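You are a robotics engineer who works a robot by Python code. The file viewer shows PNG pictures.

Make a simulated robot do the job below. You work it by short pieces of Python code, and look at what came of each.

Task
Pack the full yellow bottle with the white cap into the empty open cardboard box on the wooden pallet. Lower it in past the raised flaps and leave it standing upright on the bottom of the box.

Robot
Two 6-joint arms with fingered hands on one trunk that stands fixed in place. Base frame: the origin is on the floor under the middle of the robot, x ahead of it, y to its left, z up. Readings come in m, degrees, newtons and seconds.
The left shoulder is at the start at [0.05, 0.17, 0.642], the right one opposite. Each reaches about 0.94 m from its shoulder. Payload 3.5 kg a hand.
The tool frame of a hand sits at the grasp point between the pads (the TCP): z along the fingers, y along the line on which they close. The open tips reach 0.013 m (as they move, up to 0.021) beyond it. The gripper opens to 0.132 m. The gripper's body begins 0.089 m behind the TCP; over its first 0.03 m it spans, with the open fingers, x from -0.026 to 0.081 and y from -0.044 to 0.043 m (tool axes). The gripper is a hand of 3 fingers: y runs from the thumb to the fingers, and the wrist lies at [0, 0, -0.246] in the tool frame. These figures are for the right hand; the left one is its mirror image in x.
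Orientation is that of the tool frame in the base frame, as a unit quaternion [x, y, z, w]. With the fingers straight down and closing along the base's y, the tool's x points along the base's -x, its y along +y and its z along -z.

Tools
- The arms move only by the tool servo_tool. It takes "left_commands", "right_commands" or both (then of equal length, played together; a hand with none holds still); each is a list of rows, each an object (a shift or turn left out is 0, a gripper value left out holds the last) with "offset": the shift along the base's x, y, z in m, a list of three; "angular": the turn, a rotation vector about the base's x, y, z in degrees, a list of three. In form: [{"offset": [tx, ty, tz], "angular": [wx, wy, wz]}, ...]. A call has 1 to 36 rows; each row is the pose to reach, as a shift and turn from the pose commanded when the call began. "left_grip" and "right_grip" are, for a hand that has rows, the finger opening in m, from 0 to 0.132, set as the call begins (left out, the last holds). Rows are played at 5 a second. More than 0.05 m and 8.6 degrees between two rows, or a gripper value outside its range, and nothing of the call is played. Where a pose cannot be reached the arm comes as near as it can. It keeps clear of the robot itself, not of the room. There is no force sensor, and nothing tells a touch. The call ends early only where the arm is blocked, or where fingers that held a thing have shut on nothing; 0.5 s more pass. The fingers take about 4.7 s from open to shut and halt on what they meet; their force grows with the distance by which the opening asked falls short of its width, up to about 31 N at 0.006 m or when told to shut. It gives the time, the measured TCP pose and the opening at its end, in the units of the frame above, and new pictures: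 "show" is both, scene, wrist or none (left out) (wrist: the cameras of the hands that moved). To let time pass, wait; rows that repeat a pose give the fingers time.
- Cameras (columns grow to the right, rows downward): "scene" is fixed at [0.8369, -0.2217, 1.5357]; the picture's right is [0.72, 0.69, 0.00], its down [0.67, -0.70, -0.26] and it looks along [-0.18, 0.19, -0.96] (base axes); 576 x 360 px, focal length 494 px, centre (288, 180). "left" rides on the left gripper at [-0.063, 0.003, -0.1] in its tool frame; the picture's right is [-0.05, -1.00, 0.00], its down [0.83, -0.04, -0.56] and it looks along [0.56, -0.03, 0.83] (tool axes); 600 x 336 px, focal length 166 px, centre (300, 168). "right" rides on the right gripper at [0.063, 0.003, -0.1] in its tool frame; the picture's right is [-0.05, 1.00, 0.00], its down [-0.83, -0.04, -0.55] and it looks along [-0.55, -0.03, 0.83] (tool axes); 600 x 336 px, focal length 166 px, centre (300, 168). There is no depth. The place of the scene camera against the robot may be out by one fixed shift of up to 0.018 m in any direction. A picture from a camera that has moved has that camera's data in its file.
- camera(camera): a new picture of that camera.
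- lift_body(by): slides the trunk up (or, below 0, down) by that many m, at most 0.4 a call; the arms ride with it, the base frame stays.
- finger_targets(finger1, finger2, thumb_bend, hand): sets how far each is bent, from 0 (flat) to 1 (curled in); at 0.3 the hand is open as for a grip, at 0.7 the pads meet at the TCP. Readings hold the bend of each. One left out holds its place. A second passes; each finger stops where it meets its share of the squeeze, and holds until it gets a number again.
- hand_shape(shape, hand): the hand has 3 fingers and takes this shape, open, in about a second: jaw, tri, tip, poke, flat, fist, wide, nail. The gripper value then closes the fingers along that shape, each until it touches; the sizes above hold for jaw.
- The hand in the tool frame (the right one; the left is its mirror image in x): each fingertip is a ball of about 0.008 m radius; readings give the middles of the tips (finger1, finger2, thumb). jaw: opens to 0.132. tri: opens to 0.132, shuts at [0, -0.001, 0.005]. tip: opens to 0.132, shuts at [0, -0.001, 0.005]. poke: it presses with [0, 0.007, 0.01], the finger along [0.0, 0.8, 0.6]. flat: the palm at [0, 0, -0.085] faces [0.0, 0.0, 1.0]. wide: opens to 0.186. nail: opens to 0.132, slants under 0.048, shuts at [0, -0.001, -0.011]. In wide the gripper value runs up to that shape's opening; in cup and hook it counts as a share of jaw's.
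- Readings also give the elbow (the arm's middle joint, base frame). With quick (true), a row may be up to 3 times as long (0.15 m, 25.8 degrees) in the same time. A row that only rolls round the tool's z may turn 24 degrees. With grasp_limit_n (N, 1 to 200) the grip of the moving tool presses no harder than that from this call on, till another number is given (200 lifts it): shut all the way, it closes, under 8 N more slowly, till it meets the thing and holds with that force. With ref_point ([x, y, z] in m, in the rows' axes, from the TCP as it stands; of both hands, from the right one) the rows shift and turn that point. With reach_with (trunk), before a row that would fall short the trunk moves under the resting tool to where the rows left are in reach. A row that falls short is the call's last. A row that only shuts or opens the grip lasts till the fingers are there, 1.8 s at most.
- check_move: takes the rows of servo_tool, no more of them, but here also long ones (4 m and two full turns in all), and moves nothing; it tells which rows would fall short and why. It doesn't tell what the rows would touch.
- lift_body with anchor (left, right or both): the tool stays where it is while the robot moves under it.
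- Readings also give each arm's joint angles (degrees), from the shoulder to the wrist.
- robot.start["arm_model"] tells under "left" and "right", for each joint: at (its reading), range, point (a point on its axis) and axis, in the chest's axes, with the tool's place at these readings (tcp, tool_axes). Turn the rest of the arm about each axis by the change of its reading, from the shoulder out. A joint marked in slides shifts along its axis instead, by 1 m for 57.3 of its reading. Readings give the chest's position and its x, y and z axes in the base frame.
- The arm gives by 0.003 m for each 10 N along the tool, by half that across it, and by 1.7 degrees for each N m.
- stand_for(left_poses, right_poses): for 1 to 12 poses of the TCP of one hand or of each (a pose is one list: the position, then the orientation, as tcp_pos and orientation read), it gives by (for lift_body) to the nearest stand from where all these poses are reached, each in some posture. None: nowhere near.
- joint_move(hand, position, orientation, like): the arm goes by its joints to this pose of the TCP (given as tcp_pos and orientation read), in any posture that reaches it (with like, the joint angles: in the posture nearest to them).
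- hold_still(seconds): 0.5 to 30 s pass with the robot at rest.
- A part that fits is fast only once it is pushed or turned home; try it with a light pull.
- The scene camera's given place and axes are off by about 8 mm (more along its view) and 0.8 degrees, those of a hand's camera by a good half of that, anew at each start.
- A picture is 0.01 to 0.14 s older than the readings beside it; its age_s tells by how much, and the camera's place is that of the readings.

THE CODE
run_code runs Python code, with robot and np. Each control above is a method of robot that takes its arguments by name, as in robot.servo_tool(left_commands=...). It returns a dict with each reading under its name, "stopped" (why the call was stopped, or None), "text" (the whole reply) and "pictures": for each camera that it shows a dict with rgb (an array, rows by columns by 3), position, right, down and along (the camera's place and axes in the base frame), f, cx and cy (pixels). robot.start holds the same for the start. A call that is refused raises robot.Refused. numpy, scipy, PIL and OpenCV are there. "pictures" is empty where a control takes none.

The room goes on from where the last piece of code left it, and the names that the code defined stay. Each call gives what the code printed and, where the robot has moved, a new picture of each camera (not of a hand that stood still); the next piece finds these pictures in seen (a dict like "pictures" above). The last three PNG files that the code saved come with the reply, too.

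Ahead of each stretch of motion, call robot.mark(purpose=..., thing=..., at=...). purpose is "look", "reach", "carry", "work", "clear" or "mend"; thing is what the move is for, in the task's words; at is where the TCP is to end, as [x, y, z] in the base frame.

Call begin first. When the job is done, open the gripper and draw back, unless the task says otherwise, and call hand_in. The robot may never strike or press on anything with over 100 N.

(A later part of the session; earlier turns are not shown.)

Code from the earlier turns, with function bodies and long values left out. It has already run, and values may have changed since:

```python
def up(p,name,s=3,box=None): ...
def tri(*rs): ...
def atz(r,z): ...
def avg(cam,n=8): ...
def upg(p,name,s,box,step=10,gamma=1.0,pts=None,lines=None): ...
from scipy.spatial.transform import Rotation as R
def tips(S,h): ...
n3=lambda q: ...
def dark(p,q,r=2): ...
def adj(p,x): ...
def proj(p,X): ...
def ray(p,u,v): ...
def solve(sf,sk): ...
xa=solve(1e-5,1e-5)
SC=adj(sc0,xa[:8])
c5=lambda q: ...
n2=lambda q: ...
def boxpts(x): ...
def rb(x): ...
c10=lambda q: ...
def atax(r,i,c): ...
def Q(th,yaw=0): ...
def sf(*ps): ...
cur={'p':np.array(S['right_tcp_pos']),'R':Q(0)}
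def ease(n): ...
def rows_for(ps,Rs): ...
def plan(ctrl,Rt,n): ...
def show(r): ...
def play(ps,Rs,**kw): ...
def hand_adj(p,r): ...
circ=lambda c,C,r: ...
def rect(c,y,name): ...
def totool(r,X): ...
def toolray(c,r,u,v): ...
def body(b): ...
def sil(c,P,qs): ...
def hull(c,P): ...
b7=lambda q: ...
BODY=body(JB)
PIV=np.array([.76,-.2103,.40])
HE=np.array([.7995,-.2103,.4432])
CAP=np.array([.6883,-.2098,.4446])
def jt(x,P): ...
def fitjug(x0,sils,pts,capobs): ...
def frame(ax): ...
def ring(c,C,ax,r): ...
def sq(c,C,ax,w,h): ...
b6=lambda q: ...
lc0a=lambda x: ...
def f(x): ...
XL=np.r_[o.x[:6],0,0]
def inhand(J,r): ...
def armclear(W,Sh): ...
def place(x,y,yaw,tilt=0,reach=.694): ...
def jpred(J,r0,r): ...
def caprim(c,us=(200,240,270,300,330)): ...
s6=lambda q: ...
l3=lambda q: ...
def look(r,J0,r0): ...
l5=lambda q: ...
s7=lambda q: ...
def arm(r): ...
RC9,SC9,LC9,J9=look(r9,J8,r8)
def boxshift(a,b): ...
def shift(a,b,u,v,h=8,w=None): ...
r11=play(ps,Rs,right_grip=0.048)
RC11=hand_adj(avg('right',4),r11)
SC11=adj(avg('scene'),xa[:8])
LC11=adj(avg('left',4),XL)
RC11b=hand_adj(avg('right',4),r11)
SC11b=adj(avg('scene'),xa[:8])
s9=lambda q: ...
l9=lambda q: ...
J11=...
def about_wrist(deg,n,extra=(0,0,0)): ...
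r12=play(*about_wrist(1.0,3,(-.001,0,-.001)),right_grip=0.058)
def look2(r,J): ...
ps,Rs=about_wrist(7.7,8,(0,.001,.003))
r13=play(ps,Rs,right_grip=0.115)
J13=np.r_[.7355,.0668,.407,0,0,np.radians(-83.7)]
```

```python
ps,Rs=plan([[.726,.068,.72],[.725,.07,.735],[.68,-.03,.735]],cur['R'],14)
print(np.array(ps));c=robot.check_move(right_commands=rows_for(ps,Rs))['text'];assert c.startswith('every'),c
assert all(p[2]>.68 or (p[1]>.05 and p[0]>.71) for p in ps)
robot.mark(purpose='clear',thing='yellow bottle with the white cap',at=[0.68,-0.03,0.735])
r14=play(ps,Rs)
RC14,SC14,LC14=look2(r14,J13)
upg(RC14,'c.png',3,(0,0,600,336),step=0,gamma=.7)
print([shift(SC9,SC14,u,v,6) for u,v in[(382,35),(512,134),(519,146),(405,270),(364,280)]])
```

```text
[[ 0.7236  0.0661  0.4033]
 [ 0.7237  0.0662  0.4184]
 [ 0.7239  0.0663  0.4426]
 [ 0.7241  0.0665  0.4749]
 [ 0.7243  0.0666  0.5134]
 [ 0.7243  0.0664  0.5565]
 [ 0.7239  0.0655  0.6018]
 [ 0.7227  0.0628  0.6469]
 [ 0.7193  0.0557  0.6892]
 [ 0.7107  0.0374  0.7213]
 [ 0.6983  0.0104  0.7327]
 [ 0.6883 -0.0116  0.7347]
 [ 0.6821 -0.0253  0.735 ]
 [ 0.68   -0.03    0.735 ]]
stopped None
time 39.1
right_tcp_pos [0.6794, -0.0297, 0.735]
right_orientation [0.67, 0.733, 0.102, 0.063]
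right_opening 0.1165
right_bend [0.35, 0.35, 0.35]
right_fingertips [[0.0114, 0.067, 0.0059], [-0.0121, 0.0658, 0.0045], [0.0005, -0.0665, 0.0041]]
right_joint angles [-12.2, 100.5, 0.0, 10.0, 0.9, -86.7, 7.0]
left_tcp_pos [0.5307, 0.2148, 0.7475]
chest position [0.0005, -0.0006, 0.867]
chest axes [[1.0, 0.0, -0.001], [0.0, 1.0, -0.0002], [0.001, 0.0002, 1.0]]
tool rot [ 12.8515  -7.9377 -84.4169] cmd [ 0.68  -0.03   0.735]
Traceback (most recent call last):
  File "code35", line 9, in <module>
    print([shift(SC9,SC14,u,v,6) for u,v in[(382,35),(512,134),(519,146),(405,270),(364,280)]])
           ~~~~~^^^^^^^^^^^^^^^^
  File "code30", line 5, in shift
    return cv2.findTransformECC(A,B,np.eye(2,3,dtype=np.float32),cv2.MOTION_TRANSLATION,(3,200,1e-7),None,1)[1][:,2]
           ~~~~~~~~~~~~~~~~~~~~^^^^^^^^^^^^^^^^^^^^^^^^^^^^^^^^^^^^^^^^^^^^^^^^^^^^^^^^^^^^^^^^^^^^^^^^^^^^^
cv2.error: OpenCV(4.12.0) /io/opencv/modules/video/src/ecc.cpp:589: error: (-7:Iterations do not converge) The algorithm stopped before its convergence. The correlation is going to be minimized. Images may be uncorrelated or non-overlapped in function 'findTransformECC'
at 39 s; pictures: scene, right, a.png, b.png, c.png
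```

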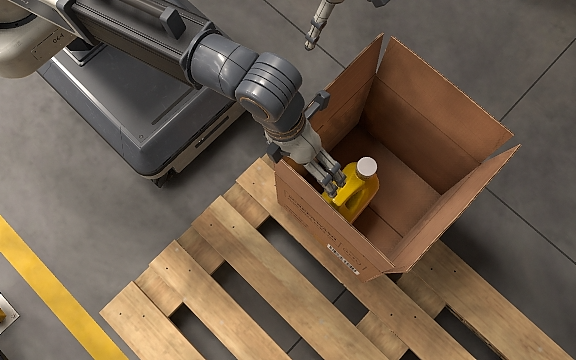

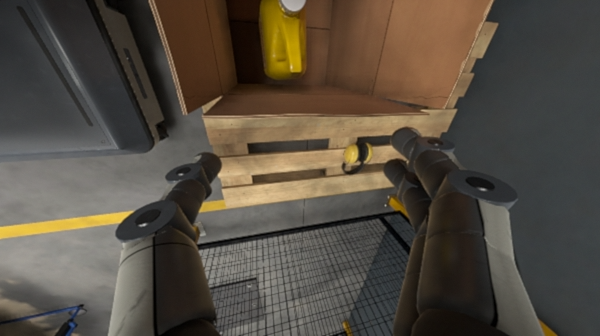

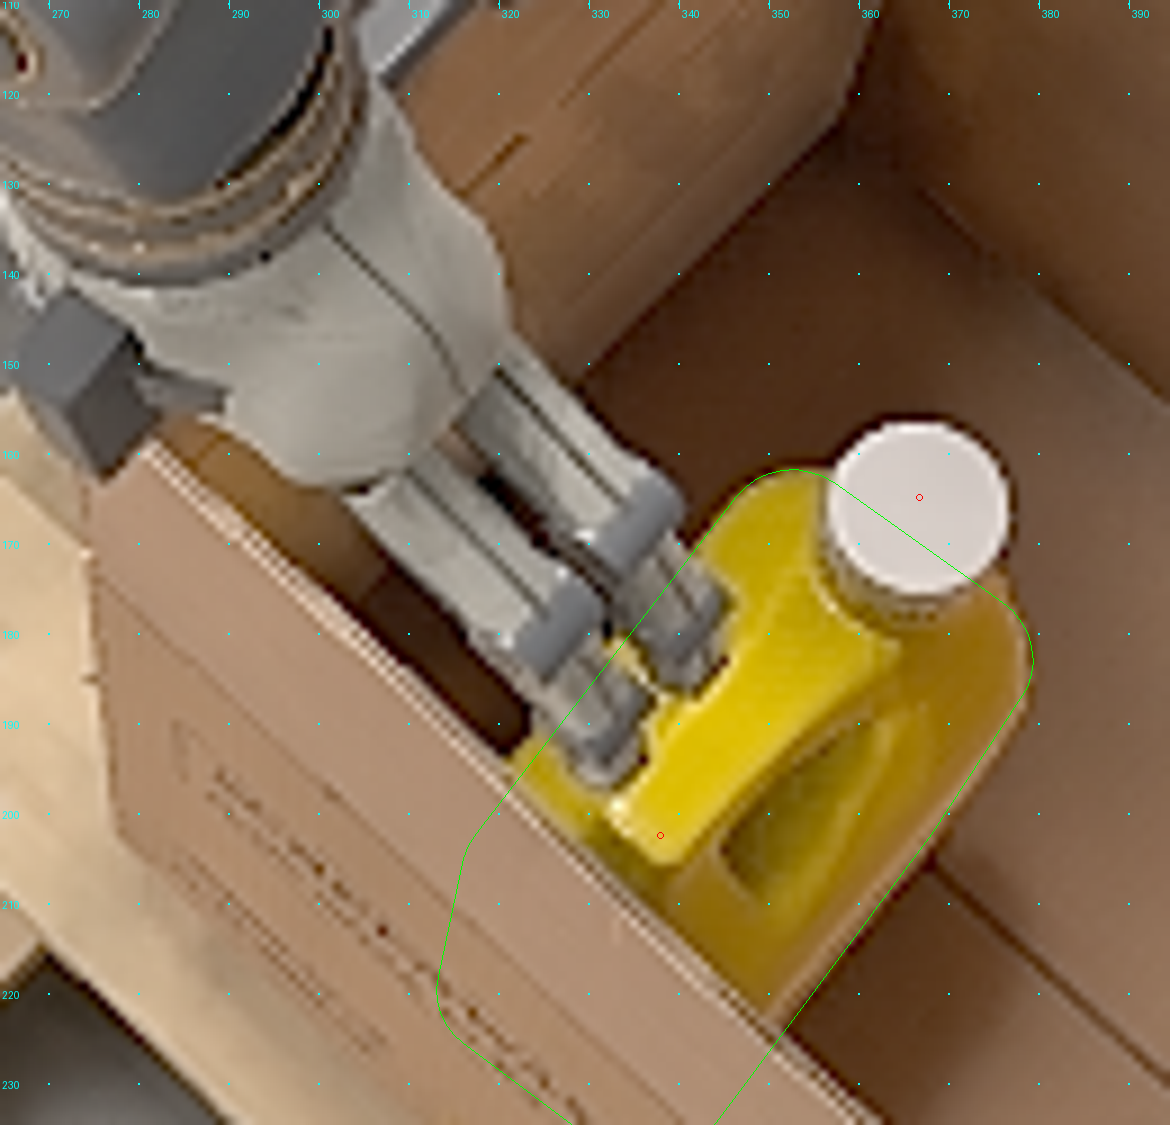

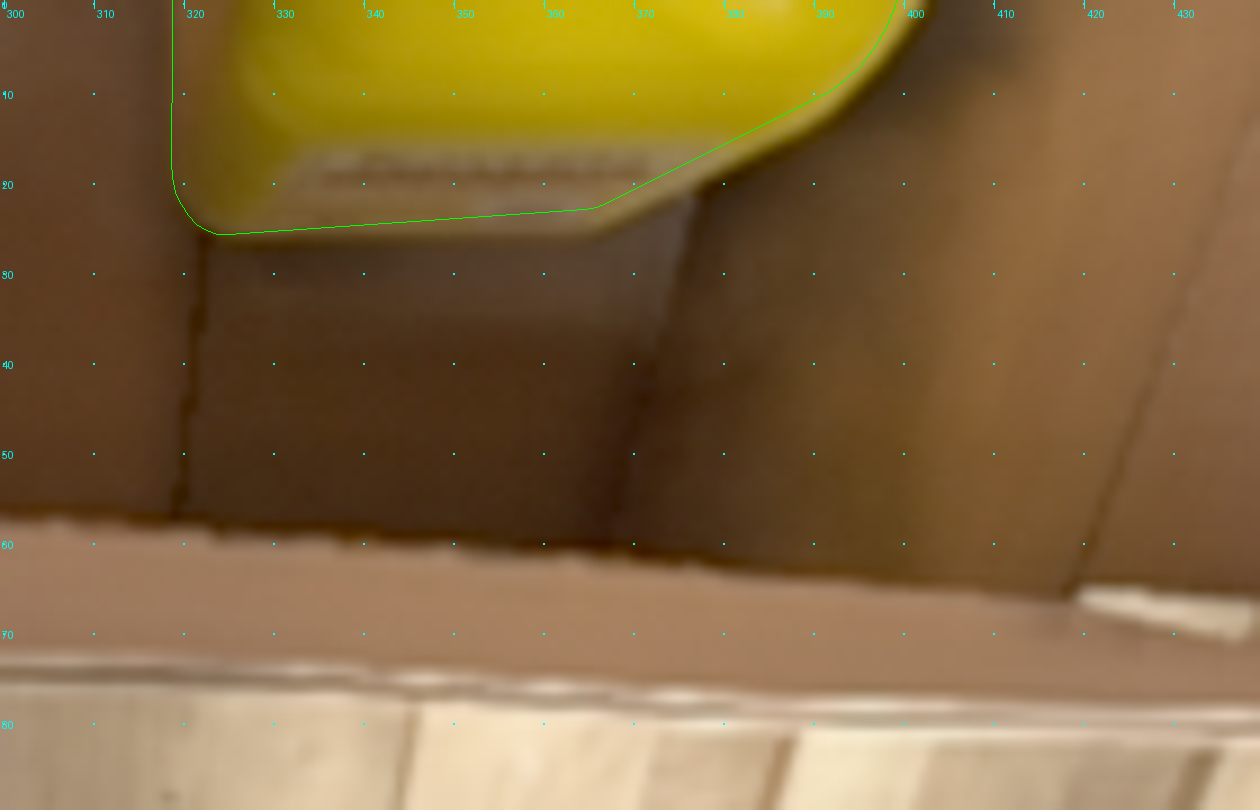

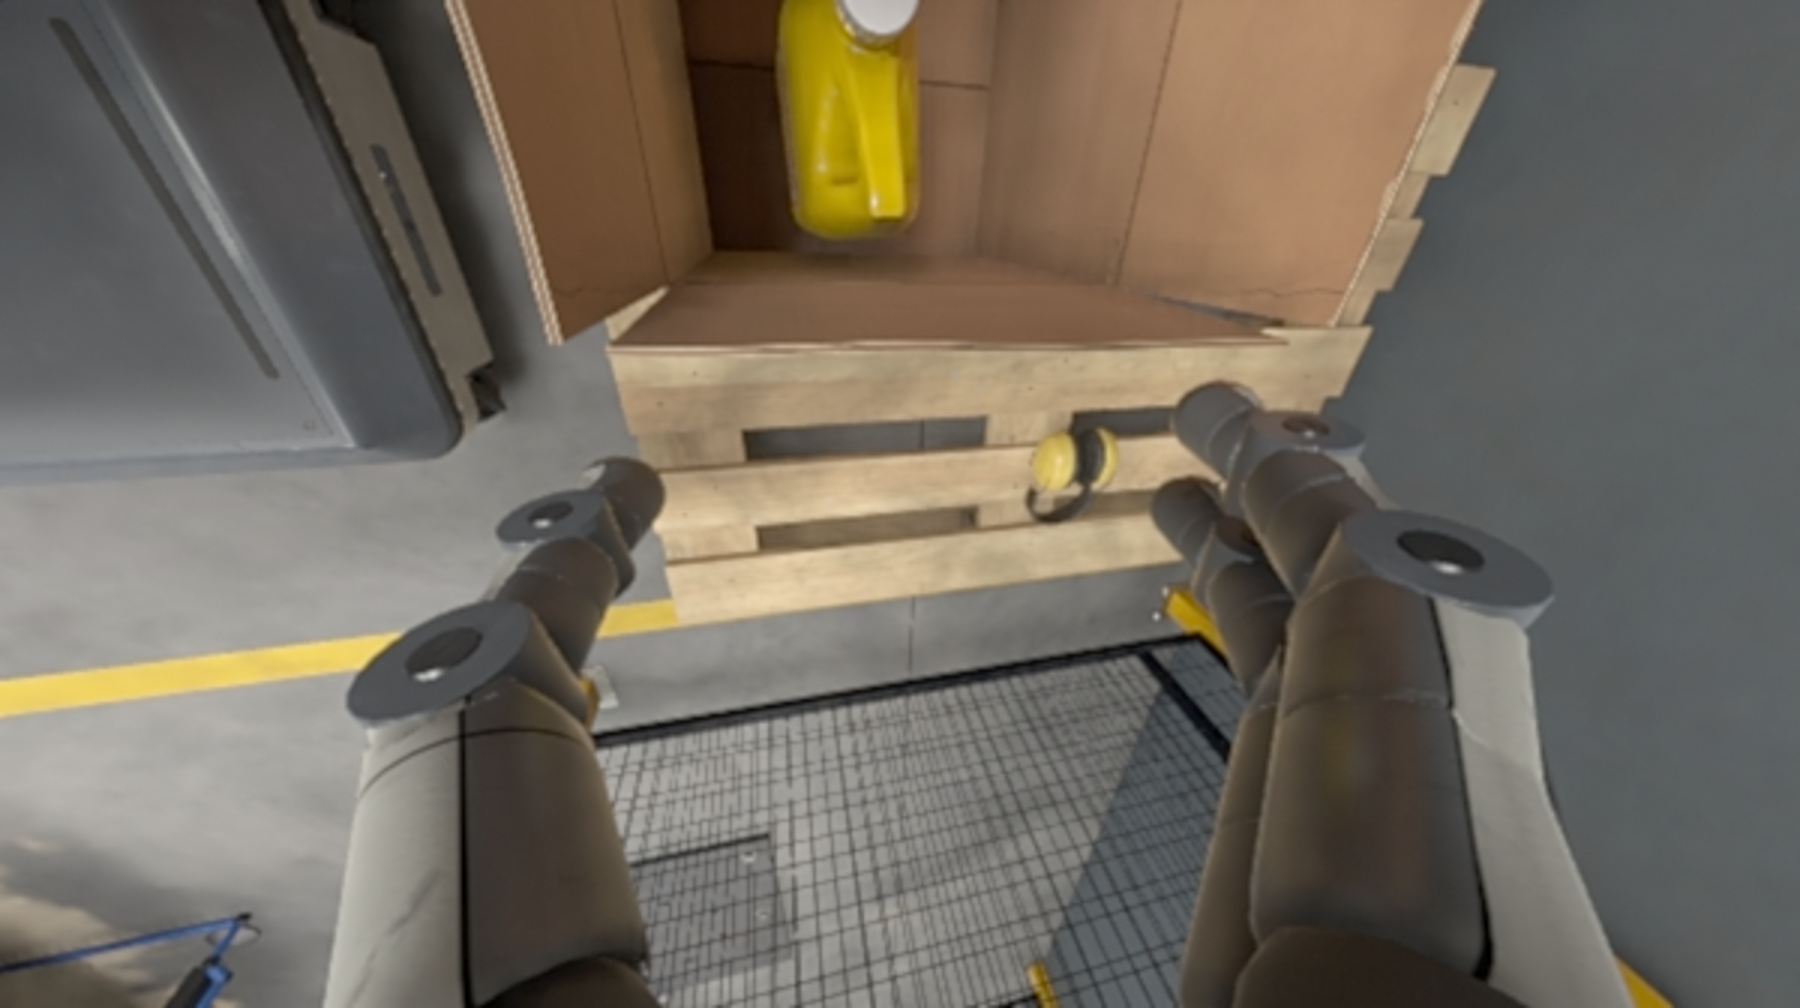

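```python
J14=fitjug(J13,[(SC14,[s9(q) for q in[(780,1020),(860,922),(940,835),(1000,750),(1030,660),(790,472),(700,550)]]),(LC14,[l9(q) for q in[(172,100),(178,200),(230,246),(400,244),(600,236),(700,192),(820,125)]]),(RC14,[n3(q) for q in[(850,239),(797,215),(781,100),(918,150)]])],[(RC14,HE,n3((886,218)),.7),(SC14,HE,s9((637,842)),.5)],[(SC14,[s9(q) for q in[(1009,508),(918,422),(920,595),(828,510)]]),(RC14,[n3(q) for q in[(880,33),(848,8),(915,5)]])])
print(R.from_rotvec(J14[3:]).as_euler('ZYX',degrees=True))
for u,v in[(382,35),(512,134),(519,146),(405,270),(364,280)]:
    try:print((u,v),shift(SC,SC14,u,v,8))
    except Exception:print((u,v),'no match')
```

```text
piv [0.7321 0.0662 0.4019] rot [ -0.4344  -0.2448 -86.8803] min [0.678  0.0025 0.1451] max [0.7828 0.171  0.3211] 
 [ 0.1 -0.1  0.8  1.   0.5  0.5 -0.2  0.3  0.1  1.2  1.   0.7  1.1  0.3
  0.5 -1.2 -0.4  2.6  0.3 -2.2  0.2 -0.9 -0.2 -0.6  0.3 -0.2 -1.  -0.2
 -1.4]
[-86.8803  -0.4321  -0.1334]
(382, 35) [-0.0252 -0.0469]
(512, 134) [ 0.186  -0.0953]
(519, 146) [0.001  0.0465]
(405, 270) [0.1347 0.0181]
(364, 280) no match
at 39 s; pictures: none, as the robot has not moved
```

Request:
hand_in()

```text
Handed in.
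```

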